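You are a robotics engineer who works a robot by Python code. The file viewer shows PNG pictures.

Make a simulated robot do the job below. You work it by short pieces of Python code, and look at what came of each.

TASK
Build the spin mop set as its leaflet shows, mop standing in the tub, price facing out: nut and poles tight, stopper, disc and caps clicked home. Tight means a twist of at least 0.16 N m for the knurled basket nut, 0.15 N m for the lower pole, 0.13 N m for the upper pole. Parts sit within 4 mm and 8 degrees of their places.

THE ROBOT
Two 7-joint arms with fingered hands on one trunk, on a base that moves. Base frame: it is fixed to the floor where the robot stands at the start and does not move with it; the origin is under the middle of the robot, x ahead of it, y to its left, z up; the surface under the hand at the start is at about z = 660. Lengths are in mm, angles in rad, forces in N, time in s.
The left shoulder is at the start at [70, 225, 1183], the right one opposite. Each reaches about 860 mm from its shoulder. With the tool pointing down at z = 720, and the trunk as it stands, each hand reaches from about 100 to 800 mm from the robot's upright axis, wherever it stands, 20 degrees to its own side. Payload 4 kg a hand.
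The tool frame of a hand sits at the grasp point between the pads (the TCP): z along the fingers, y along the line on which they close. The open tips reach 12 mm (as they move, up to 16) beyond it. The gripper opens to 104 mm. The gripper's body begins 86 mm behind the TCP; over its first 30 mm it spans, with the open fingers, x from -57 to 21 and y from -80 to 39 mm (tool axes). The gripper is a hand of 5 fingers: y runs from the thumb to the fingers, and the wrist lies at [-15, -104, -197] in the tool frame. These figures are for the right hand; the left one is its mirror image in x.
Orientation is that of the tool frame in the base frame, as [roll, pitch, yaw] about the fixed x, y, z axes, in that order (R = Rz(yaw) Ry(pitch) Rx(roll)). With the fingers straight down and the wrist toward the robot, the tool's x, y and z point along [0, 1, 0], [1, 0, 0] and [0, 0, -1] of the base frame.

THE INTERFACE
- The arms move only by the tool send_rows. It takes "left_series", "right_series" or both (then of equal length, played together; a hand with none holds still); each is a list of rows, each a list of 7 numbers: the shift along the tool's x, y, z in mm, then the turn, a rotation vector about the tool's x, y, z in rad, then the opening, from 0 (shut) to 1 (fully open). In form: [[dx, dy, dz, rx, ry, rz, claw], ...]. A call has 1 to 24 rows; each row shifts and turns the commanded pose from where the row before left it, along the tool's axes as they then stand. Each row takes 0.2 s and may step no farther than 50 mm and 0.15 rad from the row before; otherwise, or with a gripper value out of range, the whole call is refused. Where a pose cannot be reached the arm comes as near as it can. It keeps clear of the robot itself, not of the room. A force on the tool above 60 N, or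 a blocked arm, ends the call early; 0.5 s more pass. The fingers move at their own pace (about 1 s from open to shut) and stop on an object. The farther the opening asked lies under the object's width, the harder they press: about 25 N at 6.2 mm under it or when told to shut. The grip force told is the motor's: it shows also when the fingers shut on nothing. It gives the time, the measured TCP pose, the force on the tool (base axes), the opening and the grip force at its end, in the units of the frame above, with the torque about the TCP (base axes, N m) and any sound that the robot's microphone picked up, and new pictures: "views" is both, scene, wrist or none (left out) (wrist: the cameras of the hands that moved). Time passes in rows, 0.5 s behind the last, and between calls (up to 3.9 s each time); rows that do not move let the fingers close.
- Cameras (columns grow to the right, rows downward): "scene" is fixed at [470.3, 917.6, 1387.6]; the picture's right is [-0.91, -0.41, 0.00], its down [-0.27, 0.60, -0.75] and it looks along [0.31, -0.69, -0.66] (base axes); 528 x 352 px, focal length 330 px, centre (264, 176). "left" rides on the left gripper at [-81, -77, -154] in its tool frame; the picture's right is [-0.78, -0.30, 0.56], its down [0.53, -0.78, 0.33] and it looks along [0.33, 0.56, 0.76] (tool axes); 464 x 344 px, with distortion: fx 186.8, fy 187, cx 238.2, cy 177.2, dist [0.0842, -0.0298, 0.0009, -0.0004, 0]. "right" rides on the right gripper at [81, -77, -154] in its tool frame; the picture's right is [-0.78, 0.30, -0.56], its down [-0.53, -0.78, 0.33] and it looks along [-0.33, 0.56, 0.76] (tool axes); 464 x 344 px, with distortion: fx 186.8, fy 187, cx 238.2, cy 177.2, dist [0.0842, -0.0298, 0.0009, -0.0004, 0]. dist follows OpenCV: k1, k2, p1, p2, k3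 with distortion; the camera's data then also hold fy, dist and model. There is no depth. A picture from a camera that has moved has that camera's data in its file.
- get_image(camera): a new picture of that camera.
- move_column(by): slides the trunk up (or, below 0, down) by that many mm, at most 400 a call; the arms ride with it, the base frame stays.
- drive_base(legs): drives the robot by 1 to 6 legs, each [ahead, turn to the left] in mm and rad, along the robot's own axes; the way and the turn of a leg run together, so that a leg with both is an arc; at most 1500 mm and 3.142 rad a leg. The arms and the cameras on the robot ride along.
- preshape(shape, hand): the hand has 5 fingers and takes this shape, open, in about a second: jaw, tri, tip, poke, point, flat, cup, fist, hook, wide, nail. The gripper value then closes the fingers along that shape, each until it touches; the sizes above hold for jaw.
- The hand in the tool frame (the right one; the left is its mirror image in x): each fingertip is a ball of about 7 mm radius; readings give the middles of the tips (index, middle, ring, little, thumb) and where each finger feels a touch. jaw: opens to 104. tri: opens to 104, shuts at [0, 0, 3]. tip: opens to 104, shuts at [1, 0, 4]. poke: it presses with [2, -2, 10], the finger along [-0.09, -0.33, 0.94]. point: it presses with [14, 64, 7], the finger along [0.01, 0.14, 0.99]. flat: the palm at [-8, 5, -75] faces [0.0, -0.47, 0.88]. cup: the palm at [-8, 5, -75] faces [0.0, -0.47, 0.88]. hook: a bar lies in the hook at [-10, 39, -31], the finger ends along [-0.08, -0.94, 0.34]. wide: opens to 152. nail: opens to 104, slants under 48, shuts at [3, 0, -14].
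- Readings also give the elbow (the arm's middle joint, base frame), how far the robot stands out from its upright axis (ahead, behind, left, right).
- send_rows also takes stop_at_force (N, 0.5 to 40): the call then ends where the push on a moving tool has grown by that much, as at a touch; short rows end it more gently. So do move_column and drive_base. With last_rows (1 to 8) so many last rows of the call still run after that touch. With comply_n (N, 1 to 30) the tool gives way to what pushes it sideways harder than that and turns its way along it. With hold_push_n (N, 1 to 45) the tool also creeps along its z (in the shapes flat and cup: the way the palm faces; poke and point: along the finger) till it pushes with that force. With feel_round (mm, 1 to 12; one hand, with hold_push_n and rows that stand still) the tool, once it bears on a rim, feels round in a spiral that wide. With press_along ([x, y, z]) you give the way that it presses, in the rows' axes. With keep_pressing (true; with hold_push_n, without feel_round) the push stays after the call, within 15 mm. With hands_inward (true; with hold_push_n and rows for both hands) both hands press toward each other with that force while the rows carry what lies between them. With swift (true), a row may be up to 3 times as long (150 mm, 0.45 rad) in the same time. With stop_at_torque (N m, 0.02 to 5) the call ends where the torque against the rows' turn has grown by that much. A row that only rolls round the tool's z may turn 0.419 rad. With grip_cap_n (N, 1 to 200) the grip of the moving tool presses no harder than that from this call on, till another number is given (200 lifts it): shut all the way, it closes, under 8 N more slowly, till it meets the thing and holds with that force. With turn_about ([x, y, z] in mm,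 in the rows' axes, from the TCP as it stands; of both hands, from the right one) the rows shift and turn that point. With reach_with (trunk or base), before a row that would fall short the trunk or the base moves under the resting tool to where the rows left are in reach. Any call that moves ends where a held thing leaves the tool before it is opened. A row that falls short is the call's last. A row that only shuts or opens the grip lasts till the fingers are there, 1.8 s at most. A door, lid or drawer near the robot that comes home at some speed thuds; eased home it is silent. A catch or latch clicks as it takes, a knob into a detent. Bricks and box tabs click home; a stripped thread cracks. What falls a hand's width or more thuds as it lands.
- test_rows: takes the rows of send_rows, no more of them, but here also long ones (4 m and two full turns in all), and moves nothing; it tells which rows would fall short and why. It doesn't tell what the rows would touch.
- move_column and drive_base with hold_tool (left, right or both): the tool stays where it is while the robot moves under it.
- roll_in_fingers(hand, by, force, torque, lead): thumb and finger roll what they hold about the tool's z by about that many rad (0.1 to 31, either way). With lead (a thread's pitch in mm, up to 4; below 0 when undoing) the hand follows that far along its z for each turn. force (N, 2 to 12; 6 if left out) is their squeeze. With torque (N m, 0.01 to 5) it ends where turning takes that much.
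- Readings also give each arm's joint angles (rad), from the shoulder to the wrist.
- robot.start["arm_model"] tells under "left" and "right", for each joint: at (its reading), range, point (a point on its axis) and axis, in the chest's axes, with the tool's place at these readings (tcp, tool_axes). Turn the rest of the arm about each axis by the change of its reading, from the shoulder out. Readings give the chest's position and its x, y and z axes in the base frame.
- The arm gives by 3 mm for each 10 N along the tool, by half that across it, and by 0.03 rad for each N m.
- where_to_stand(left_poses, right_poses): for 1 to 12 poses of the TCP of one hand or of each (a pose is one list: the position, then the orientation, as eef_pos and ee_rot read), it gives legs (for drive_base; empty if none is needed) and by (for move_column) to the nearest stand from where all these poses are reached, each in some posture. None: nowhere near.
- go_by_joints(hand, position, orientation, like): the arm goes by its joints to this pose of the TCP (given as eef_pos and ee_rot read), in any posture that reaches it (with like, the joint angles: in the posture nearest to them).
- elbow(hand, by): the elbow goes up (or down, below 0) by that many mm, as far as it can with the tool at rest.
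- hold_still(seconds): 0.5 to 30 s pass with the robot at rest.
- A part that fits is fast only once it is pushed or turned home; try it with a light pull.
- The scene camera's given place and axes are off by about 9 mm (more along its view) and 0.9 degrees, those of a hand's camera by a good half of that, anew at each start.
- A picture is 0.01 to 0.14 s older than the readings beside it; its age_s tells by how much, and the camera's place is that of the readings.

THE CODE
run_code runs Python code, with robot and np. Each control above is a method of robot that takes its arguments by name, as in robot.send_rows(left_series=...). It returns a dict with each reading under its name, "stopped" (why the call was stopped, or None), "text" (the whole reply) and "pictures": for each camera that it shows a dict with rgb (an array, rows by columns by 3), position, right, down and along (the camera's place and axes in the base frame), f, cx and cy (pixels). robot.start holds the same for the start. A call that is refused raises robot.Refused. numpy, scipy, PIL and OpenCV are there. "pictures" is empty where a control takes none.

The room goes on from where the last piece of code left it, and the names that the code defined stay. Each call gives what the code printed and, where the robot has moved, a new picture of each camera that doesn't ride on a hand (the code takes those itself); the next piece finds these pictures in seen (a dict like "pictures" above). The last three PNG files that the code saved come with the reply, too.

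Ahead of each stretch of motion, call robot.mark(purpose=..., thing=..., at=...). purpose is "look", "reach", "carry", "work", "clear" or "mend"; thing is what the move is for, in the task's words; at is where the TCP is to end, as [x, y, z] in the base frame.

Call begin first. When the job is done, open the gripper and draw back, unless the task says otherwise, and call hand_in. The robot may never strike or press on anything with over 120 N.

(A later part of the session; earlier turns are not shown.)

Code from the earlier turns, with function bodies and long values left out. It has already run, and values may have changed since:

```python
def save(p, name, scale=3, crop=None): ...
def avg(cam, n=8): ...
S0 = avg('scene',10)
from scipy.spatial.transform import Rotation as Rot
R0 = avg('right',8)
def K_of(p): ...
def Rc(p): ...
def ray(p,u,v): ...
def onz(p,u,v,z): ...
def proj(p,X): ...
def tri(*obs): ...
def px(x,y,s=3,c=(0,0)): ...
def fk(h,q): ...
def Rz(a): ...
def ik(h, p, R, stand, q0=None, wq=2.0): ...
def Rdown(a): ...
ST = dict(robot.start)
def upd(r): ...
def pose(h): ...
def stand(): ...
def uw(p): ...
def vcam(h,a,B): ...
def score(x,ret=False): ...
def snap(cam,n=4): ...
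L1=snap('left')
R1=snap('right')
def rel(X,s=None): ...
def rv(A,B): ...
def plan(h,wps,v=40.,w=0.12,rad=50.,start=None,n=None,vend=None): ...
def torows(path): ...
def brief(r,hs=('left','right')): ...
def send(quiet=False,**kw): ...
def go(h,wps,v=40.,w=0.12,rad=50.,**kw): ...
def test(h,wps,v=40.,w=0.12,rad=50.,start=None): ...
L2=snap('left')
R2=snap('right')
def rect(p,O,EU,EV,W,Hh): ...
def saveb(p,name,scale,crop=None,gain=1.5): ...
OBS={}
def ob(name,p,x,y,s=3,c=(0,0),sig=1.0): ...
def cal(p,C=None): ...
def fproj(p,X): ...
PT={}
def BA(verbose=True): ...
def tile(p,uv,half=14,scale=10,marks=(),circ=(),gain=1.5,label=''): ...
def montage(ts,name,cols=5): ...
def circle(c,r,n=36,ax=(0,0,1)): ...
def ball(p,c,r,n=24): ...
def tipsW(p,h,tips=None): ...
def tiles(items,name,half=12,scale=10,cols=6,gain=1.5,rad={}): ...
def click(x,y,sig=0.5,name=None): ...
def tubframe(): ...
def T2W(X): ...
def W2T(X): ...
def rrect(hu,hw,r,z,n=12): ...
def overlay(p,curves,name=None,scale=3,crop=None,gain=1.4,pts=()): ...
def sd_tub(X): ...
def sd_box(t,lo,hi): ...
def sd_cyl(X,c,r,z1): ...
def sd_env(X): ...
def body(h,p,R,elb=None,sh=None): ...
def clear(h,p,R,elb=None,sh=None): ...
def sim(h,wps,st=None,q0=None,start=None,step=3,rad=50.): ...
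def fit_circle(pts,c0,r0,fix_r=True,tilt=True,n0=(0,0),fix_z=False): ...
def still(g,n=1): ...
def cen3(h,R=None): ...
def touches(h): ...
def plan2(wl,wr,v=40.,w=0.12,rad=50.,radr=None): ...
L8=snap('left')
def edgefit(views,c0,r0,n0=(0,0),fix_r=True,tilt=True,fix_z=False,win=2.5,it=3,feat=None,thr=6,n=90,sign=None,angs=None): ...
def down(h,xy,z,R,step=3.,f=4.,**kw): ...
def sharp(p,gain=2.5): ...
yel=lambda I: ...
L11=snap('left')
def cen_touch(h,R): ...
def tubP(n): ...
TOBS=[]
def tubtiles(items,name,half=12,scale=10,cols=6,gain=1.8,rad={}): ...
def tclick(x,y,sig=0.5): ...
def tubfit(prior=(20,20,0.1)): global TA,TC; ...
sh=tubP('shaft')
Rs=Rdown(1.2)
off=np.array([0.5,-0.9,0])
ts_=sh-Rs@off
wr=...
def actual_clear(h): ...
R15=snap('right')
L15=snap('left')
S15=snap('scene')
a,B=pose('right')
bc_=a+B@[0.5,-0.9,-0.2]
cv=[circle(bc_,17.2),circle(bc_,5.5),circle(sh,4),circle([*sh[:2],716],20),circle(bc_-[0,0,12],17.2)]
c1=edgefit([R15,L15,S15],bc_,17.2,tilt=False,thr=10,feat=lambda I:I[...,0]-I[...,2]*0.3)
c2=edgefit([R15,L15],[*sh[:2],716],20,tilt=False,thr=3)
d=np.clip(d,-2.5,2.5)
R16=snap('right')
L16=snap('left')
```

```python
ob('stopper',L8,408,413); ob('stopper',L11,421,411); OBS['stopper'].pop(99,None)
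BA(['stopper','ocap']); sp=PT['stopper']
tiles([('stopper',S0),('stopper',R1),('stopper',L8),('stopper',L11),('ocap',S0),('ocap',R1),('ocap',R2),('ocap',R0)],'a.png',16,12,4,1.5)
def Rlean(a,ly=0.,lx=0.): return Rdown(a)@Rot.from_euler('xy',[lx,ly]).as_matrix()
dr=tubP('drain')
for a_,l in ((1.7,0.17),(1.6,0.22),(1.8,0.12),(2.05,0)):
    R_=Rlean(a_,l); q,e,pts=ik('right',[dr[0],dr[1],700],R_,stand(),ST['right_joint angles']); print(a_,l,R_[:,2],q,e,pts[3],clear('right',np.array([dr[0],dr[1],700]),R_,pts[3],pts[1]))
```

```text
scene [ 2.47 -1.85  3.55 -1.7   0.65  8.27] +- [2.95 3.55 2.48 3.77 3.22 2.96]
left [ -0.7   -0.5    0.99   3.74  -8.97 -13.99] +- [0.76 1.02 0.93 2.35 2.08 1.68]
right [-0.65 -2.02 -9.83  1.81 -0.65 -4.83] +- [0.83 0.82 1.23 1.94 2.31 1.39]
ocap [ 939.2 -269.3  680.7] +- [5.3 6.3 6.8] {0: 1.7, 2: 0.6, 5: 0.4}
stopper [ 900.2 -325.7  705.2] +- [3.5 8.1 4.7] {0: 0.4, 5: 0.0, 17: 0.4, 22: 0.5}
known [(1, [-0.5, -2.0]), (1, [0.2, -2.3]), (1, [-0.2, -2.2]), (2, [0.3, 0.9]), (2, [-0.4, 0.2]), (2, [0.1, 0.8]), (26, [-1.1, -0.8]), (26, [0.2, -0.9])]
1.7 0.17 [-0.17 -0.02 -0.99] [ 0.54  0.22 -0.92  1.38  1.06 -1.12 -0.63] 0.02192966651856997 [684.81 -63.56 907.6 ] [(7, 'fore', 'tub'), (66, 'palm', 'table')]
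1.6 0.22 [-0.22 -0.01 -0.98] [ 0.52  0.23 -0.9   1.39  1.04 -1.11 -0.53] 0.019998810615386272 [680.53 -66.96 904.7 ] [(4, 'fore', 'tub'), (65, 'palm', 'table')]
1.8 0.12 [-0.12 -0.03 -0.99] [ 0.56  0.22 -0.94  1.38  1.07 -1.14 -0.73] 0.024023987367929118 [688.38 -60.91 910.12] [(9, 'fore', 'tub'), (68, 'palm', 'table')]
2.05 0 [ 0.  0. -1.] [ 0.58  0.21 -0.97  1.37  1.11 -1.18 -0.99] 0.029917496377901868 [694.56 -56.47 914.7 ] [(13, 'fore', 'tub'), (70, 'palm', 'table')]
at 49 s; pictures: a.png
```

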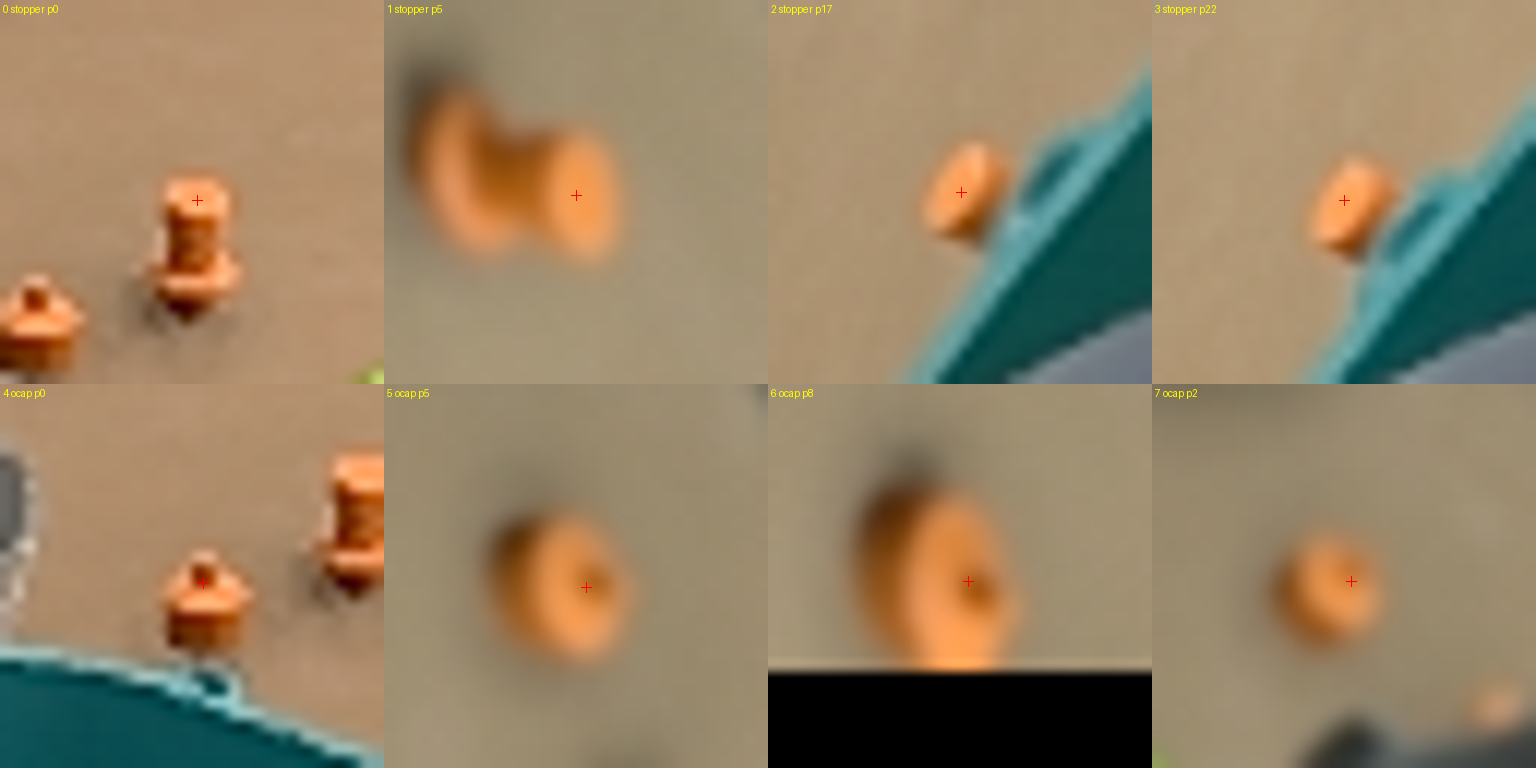

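```python
a,B=pose('right'); Rst=Rlean(-0.45,0.12)
robot.mark(purpose='clear',thing='brass bush',at=[a[0],a[1],890])
r=send(right=still(0.45),quiet=True)
wr=[([a[0],a[1],800],None,0.45),([a[0],a[1]-20,900],Rdown(1.1),0.45),([850,100,915],Rdown(0.5),0.45),([880,-230,860],Rlean(-0.25,0.1),0.45),([sp[0],sp[1],790],Rst,0.45),([sp[0],sp[1],735],Rst,0.45)]
robot.mark(purpose='reach',thing='stopper',at=[sp[0],sp[1],692])
r=go('right',wr,v=46,w=0.135,rad=45)
R17=snap('right'); L17=snap('left'); S17=snap('scene')
cv=[circle(sp,11),circle([*sp[:2],675],15),circle([*sp[:2],661],8),tipsW(R17,'right',ST['right_fingertips'])]
overlay(R17,cv,'a.png',3,gain=1.5); overlay(R17,cv,'b.png',12,(180,170,290,280),gain=1.5); saveb(L17,'c.png',10,(225,80,325,180))
```

```text
t=55.8 stopped=None
 right p=[ 901.  -325.   733.8] yaw=-0.455 z=[0.055, 0.106, -0.993] F=[0.1, 0.1, 0.2] T=[0.04, 0.03, 0.0] gap=46.5 gf=0.0 elbow=[479.9, -315.0, 959.6] q=[-0.48, 0.73, 0.49, 1.67, 0.57, -0.9, 0.64]
 right joints allow a turn about the tool's z of: [3.316, -0.524]
at 56 s; pictures: scene, a.png, b.png, c.png
```

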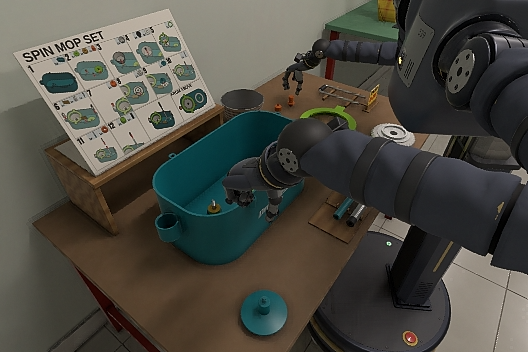

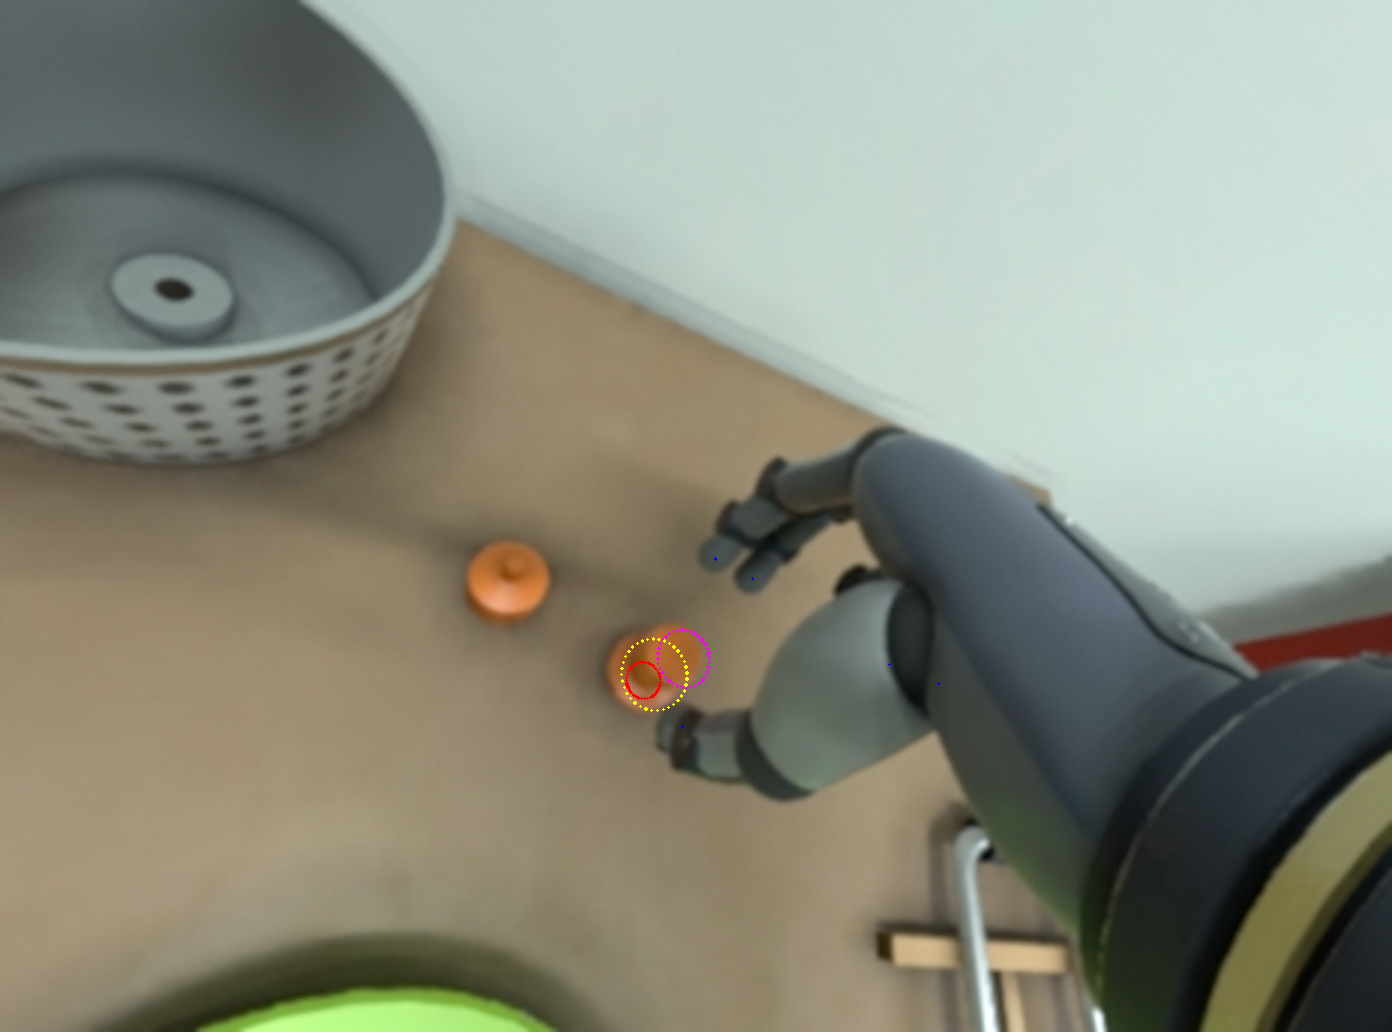

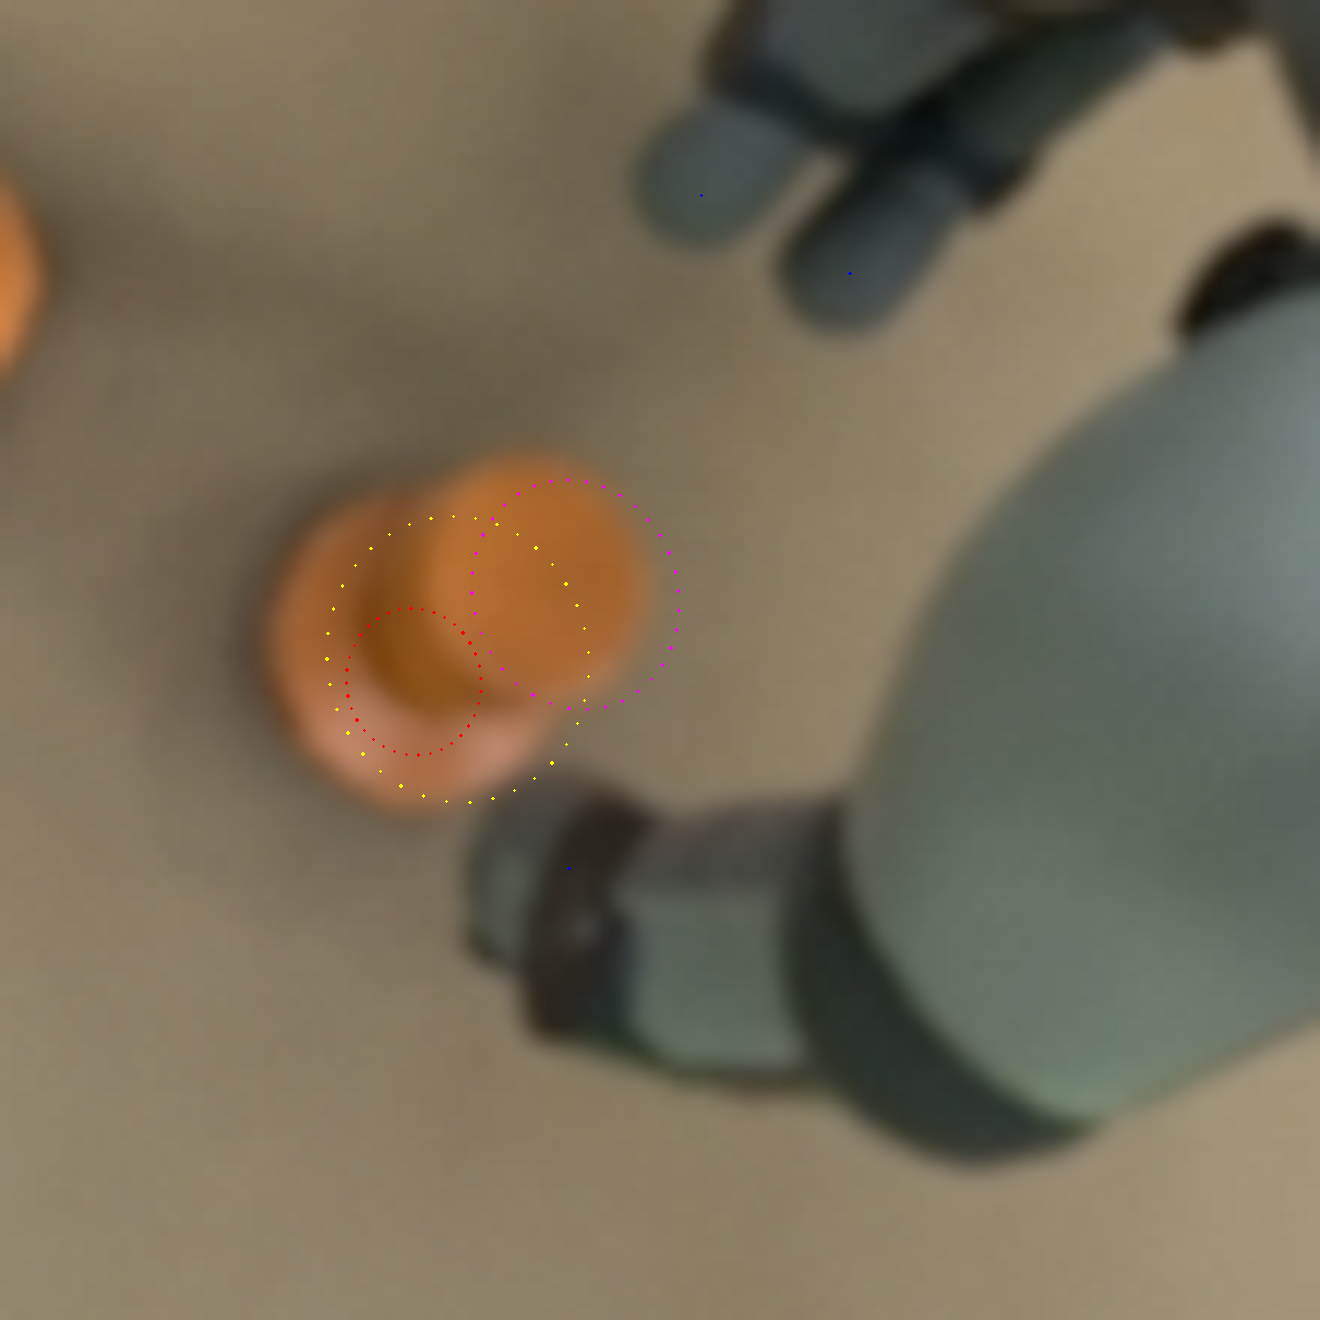

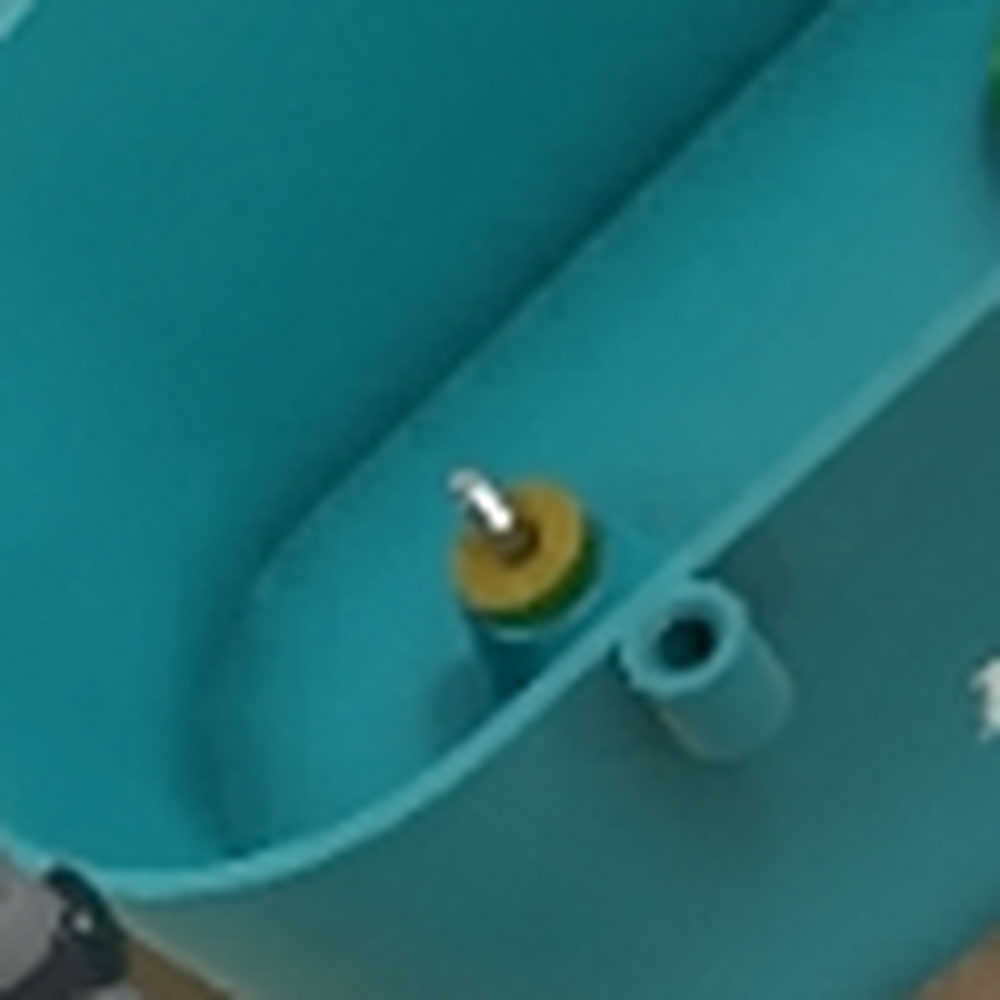

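```python
ob('stopper',R17,537,577,12,(180,170),0.5); ob('ocap',R17,514,570); ob('ocap',S0,834,310); ob('bhole',R17,174,289); ob('bhole',R2,855,802)
BA(['stopper','ocap','bhole']); sp=PT['stopper']
cv=[circle(sp,11.5),circle([*sp[:2],674],16.5),circle([*sp[:2],661],8),circle([*sp[:2],677],8.5)]
ts=[]
for p in (R17,S0,R1):
    q=cal(p); ts.append(tile(p,fproj(q,sp-[0,0,20])[0],24,12,[],[fproj(q,c) for c in cv],1.4)[0])
montage(ts,'a.png',3)
```

```text
scene [ 3.3  -2.17  3.67 -1.3   1.76  8.66] +- [2.93 3.58 2.48 3.79 3.18 2.97]
left [ -0.69  -0.52   0.96   3.93  -8.68 -13.69] +- [0.76 1.04 0.95 2.37 2.07 1.69]
right [-0.45 -1.64 -9.49  0.51 -0.14 -4.78] +- [0.8  0.79 1.19 1.81 2.13 1.34]
ocap [ 939.6 -265.7  684. ] +- [2.3 1.7 4.9] {0: 1.9, 2: 1.5, 5: 0.6, 35: 0.4}
stopper [ 900.9 -320.7  707.4] +- [1.1 1.6 2.8] {0: 0.3, 5: 1.0, 17: 0.8, 22: 0.7, 35: 0.2}
bhole [1046.  -147.2  675. ] +- [2.4 1.2 3. ] {35: 0.0, 8: 0.0}
known [(1, [-0.4, -2.0]), (1, [0.2, -2.3]), (1, [-0.2, -2.2]), (2, [0.2, 0.8]), (2, [-0.5, 0.1]), (2, [0.1, 0.7]), (26, [-1.1, -0.9]), (26, [0.1, -1.0])]
at 56 s; pictures: a.png
```

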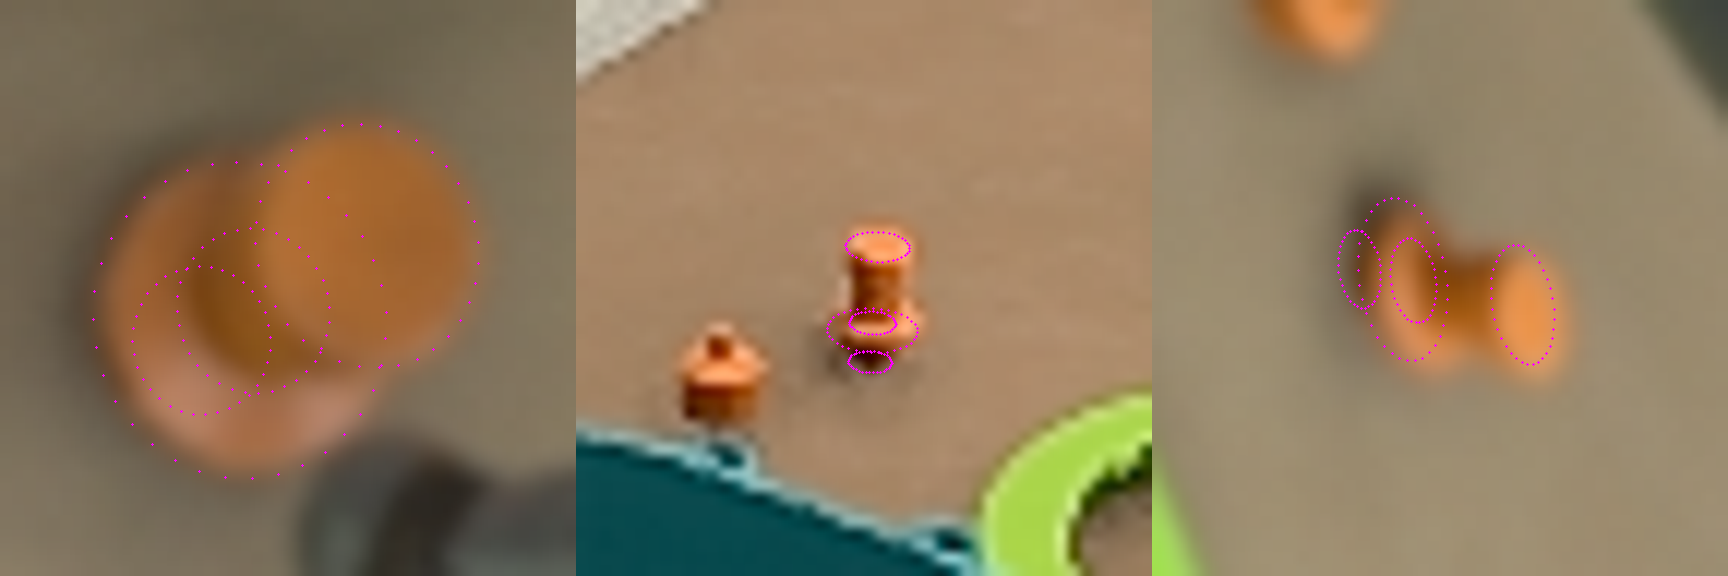

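```python
tsp=np.array([sp[0],sp[1],690.])-Rst@[0.5,-0.5,3.5]
r=go('right',[([tsp[0],tsp[1],715],Rst,0.42),(tsp,Rst,0.40)],v=14,rad=5)
R18=snap('right'); overlay(R18,cv+[tipsW(R18,'right',ST['right_fingertips'])],'b.png',12,(180,150,300,270),gain=1.5)
```

```text
t=57.1 stopped=None
 right p=[ 901.2 -322.   694.1] yaw=-0.444 z=[0.054, 0.107, -0.993] F=[0.4, 0.1, 0.1] T=[-0.01, -0.02, 0.01] gap=41.9 gf=0.1 elbow=[484.1, -299.2, 949.2] q=[-0.43, 0.69, 0.42, 1.58, 0.53, -0.8, 0.61]
 right joints allow a turn about the tool's z of: [2.793, -0.349]
at 57 s; pictures: scene, b.png
```

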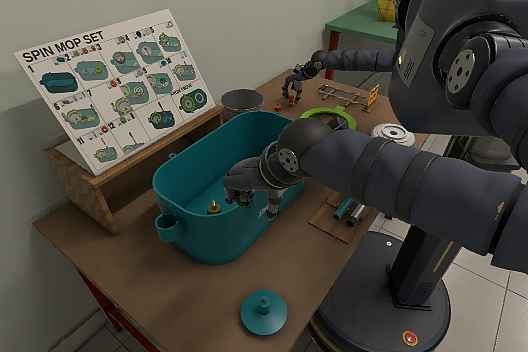

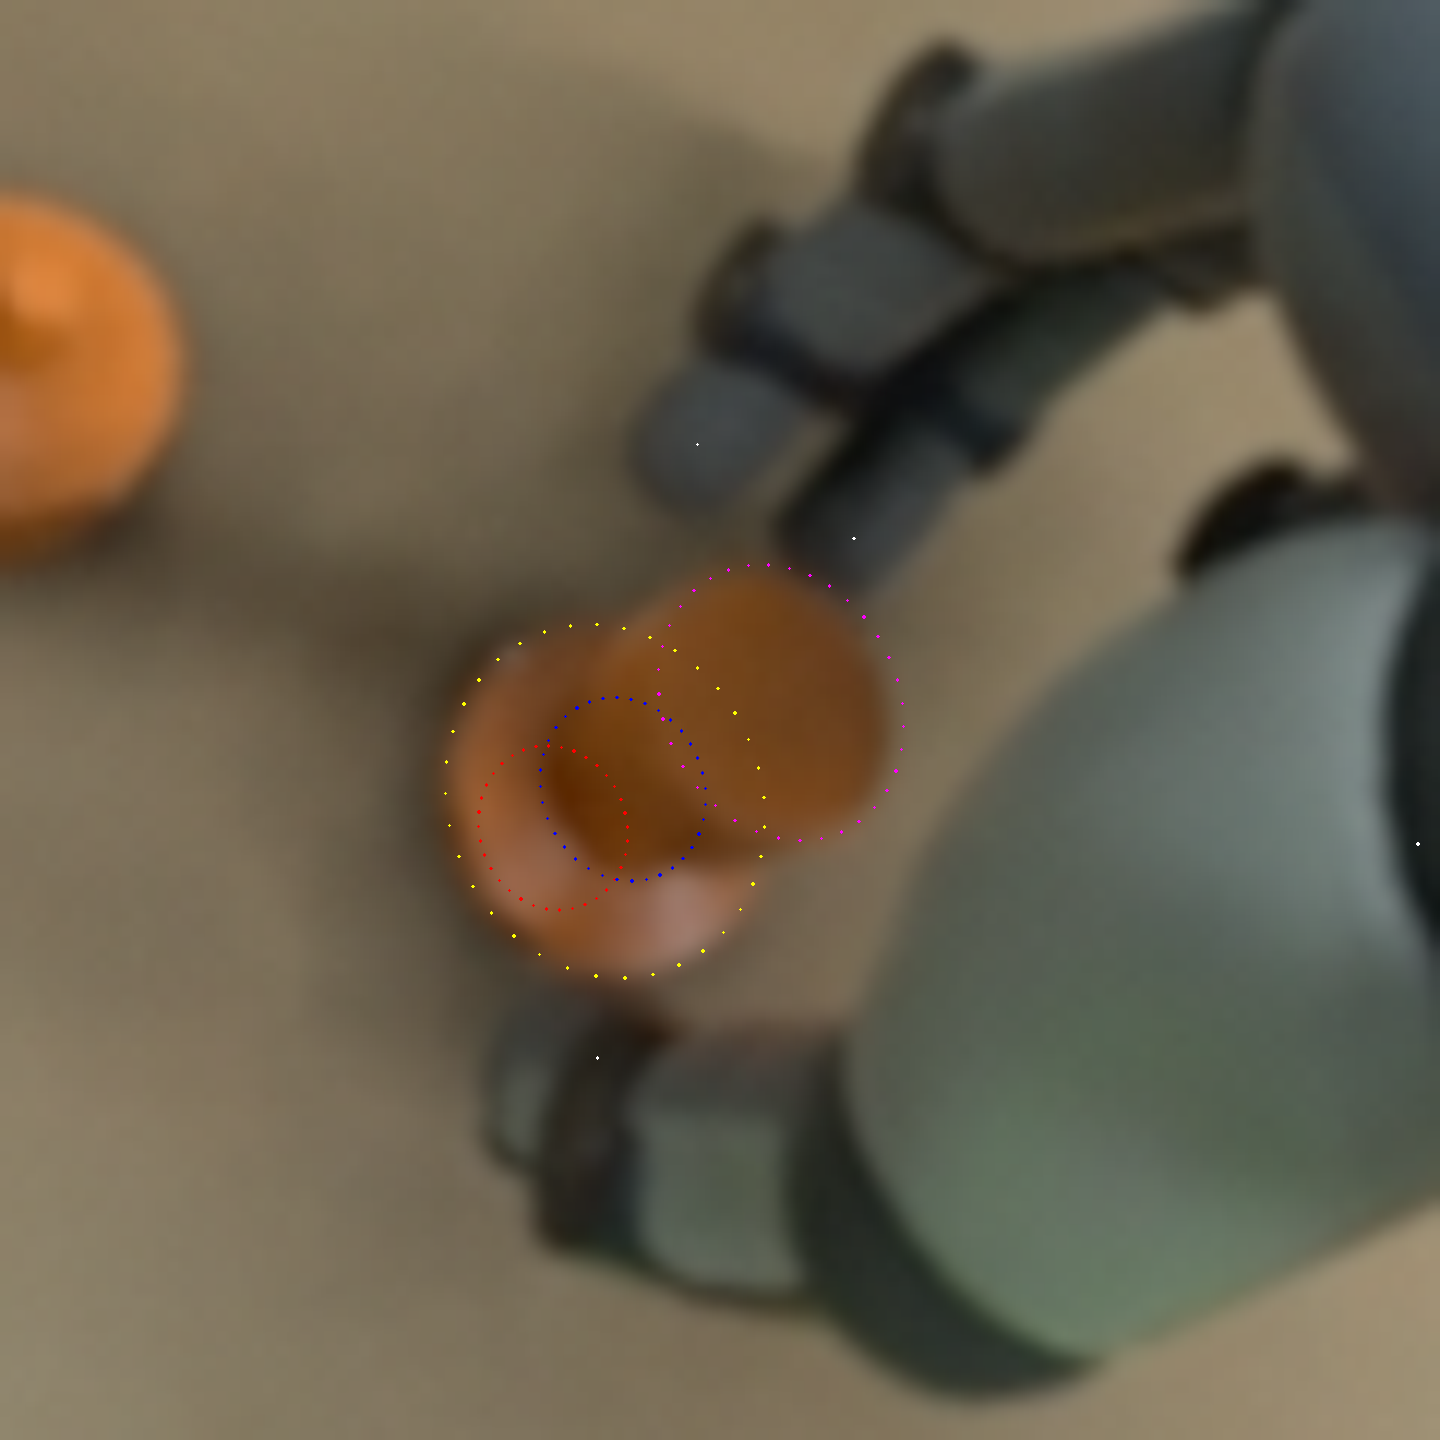

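```python
ob('ocap',R18,40,295,12,(180,150),0.8)
r=send(right=[[0,0,0,0,0,0,0.22],[0,0,0,0,0,0,0.0]],grip_cap_n=20); print(ST['right_fingertips'])
R19=snap('right'); S19=snap('scene'); overlay(R19,cv+[tipsW(R19,'right',ST['right_fingertips'])],'b.png',12,(180,150,300,270),gain=1.5)
overlay(S19,cv,'a.png',20,(270,75,320,120))
```

```text
t=59.0 stopped=None
 right p=[ 901.1 -322.   694.4] yaw=-0.444 z=[0.054, 0.107, -0.993] F=[-0.5, -0.5, 0.5] T=[-0.03, 0.02, -0.02] gap=17.9 gf=18.6 elbow=[484.1, -299.2, 949.2] q=[-0.43, 0.69, 0.42, 1.58, 0.53, -0.81, 0.61]
 right_touch: [[5.8, 10.5, 2.2], [-7.2, 10.5, 2.6], -, -, [1.0, -7.8, 1.2]] | right joints allow a turn about the tool's z of: [2.793, -0.349]
[[8.1, 14.5, 3.1], [-9.2, 13.8, 3.2], [-25.1, -6.6, -61.1], [-35.7, -8.0, -66.8], [0.7, -13.1, 2.0]]
at 59 s; pictures: scene, b.png, a.png
```

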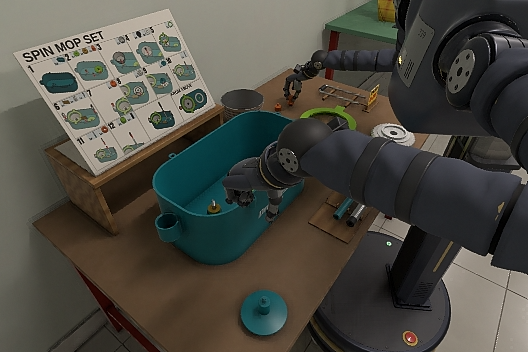

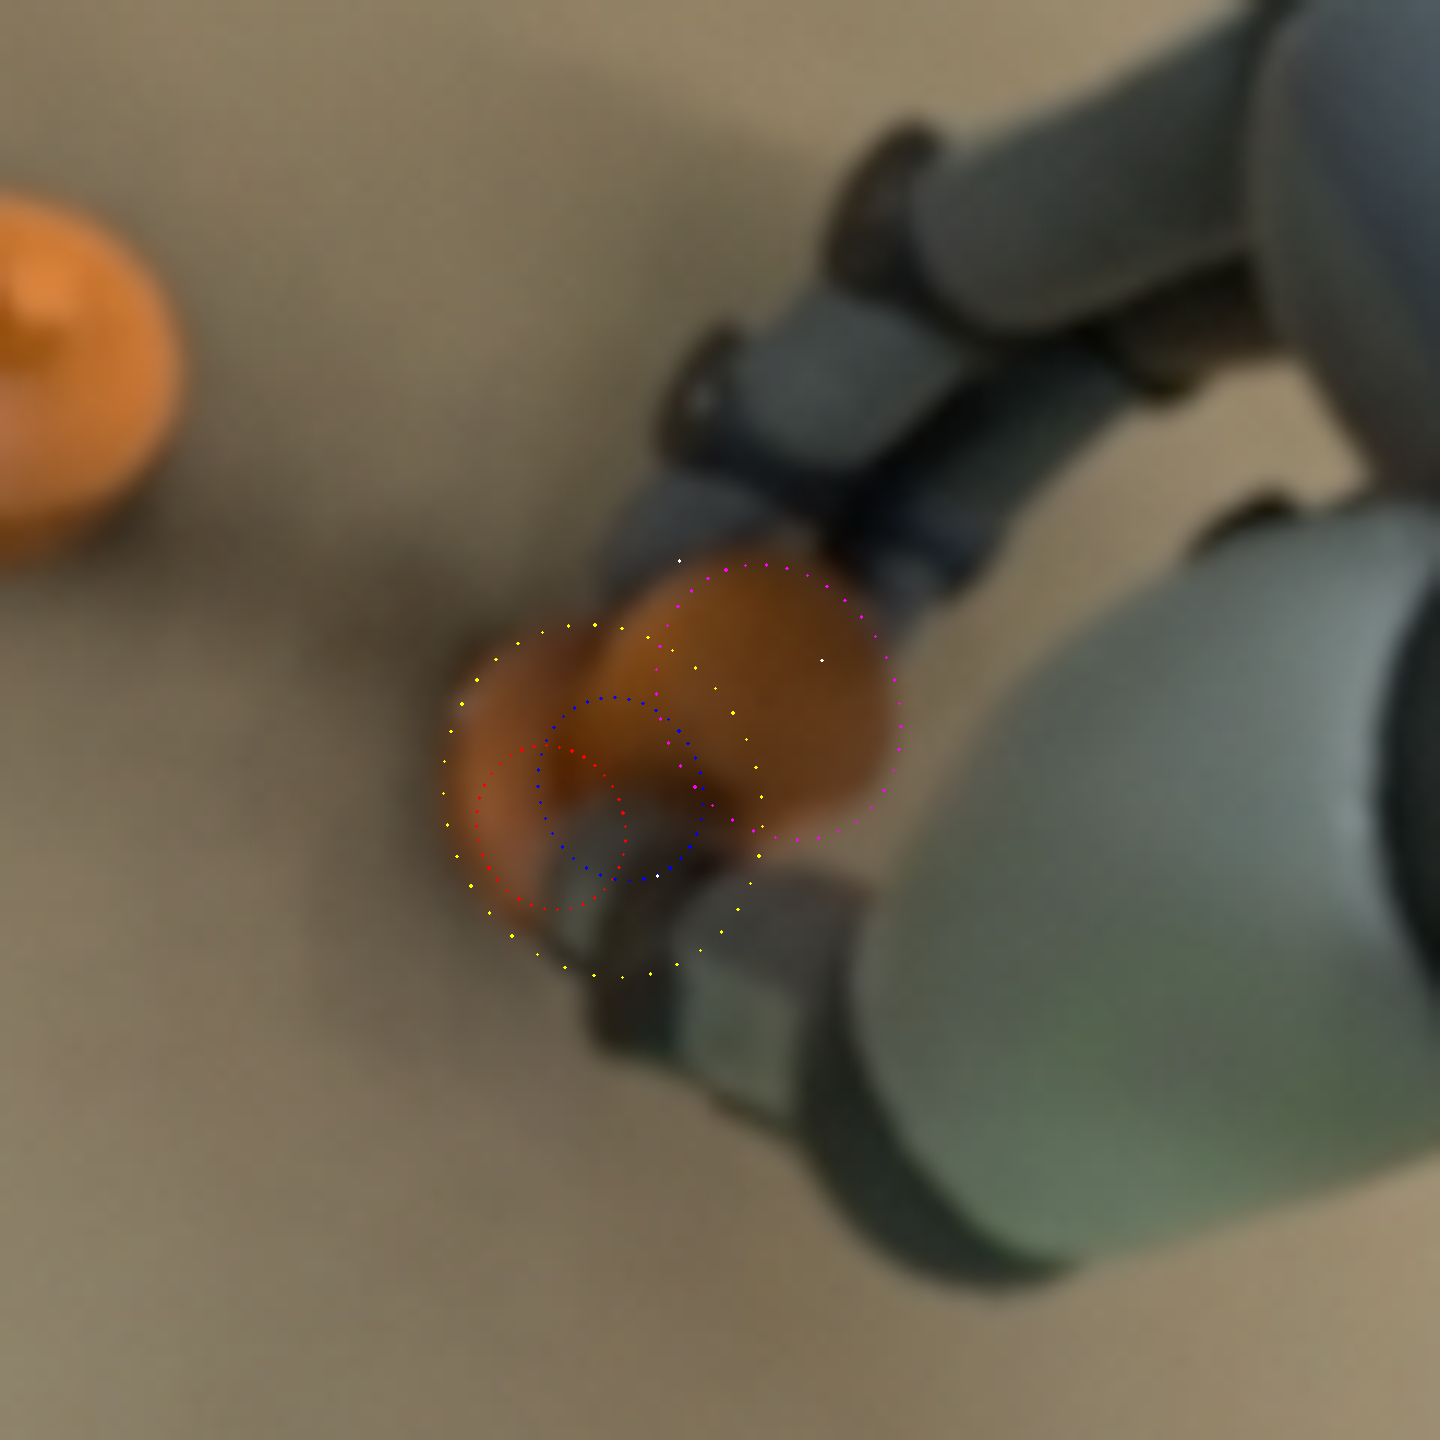

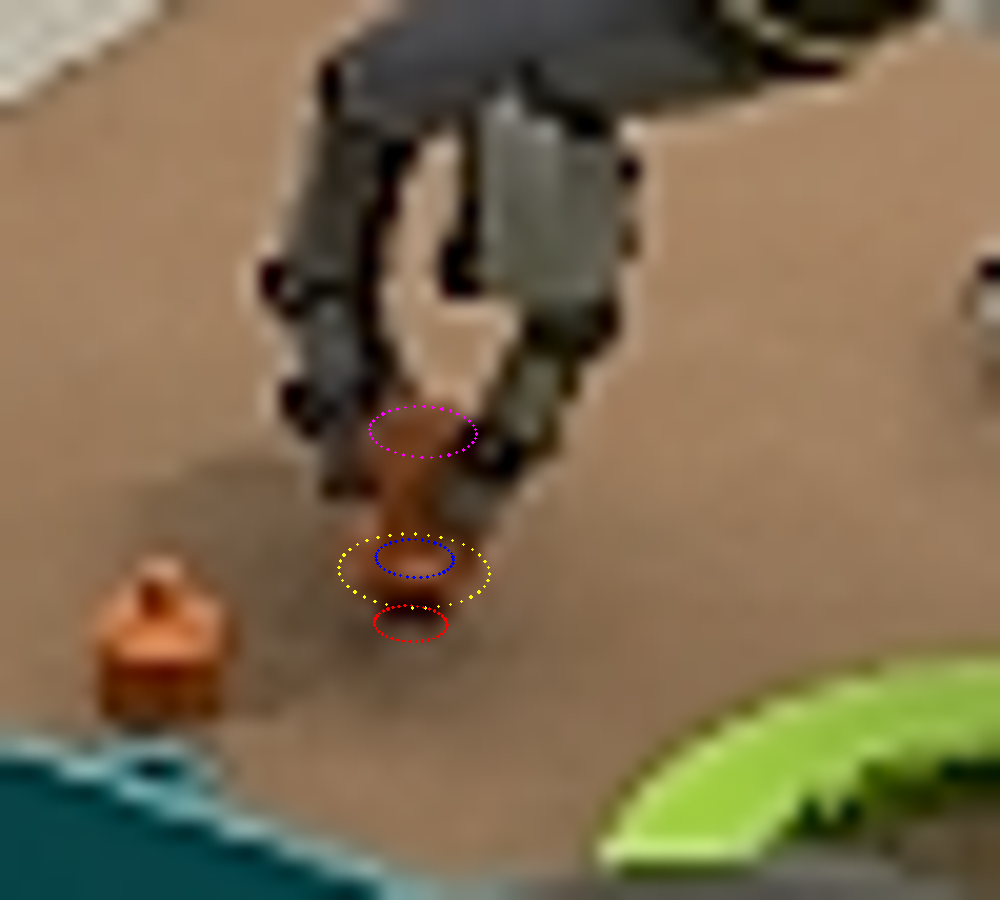

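```python
a,B=pose('right')
sb=B.T@(np.array([sp[0],sp[1],661.])-a)+[0,1.3,0]; print('bottom in tool',sb)
Rd_=Rlean(1.8,0.12); td=np.array([dr[0],dr[1],0])-Rd_@sb
wr=[([a[0],a[1],770],Rlean(-0.35,0.12)),([860,-150,900],Rlean(0.35,0.12)),([800,150,925],Rlean(1.2,0.12)),([*td[:2],900],Rd_),([*td[:2],780],Rd_)]
sim('right',wr+[([*td[:2],700],Rd_)],rad=40)
robot.mark(purpose='carry',thing='stopper',at=[*td[:2],700])
r=go('right',wr,v=45,w=0.135,rad=40); print(actual_clear('right'))
R20=snap('right'); L20=snap('left'); S20=snap('scene'); a,B=pose('right')
b0=a+B@sb
cv=[circle(b0+[0,0,46.4],11.5),circle(b0+[0,0,13],16.5),circle(b0,8),circle(dr,16),circle(dr,10)]
overlay(R20,cv,'b.png',10,(150,150,290,290),gain=1.8); overlay(L20,cv,'a.png',3)
```

```text
bottom in tool [-2.87  0.48 33.29]
[ 901. -322.  694.] e=0 [-0.43  0.69  0.42  1.57  0.53 -0.81  0.61] elb [ 485. -300.  947.] [(62, 'palm', 'table'), (120, 'palm', 'basket')]
[ 897. -305.  781.] e=0 [-0.58  0.81  0.57  1.79  0.75 -0.93  0.51] elb [ 476. -335.  988.] [(137, 'palm', 'basket'), (148, 'palm', 'table')]
[ 877. -220.  847.] e=0 [-0.68  0.9   0.65  2.05  0.97 -1.02  0.34] elb [ 478. -355. 1019.] [(152, 'palm', 'basket'), (215, 'palm', 'table')]
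[ 855. -126.  901.] e=0 [-0.65  1.05  0.63  2.22  1.15 -1.09  0.26] elb [ 517. -370. 1049.] [(195, 'palm', 'basket'), (201, 'palm', 'tub')]
[832. -12. 911.] e=0 [-0.17  1.24  0.04  2.31  1.17 -1.04  0.33] elb [ 601. -362. 1074.] [(117, 'palm', 'tub'), (174, 'palm', 'stand')]
[810. 101. 921.] e=0 [ 0.41  0.87 -0.43  2.27  1.11 -1.36  0.19] elb [ 677. -268.  988.] [(104, 'palm', 'tub'), (156, 'palm', 'stand')]
[788. 206. 916.] e=0 [ 0.65  0.57 -0.68  2.08  1.12 -1.46 -0.01] elb [ 727. -165.  964.] [(138, 'palm', 'tub'), (186, 'palm', 'stand')]
[768. 298. 896.] e=0 [ 0.78  0.3  -0.85  1.78  1.18 -1.46 -0.31] elb [747. -70. 964.] [(102, 'palm', 'tub'), (152, 'elbow', 'bottle')]
[765. 310. 781.] e=0 [ 0.65  0.27 -0.93  1.57  1.11 -1.27 -0.55] elb [715. -69. 932.] [(37, 'palm', 'tub'), (118, 'elbow', 'bottle')]
[765. 310. 700.] e=0 [ 0.58  0.23 -0.97  1.37  1.09 -1.12 -0.72] elb [694. -63. 915.] [(11, 'fore', 'tub'), (68, 'palm', 'table')]
t=64.2 stopped=None
 right p=[763.5 309.4 781.5] yaw=1.797 z=[-0.121, -0.02, -0.992] F=[0.8, -0.2, -0.3] T=[0.01, 0.03, -0.03] gap=15.2 gf=19.9 elbow=[722.8, -71.3, 933.7] q=[0.66, 0.28, -0.96, 1.58, 1.13, -1.25, -0.54]
 right_touch: [[5.8, 9.4, 1.8], [-8.3, 10.9, 2.9], -, -, [0.1, -7.4, 2.4]] | right joints allow a turn about the tool's z of: [1.92, -2.443]
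[(35, 'palm', 'tub'), (121, 'elbow', 'bottle')]
at 64 s; pictures: scene, b.png, a.png
```

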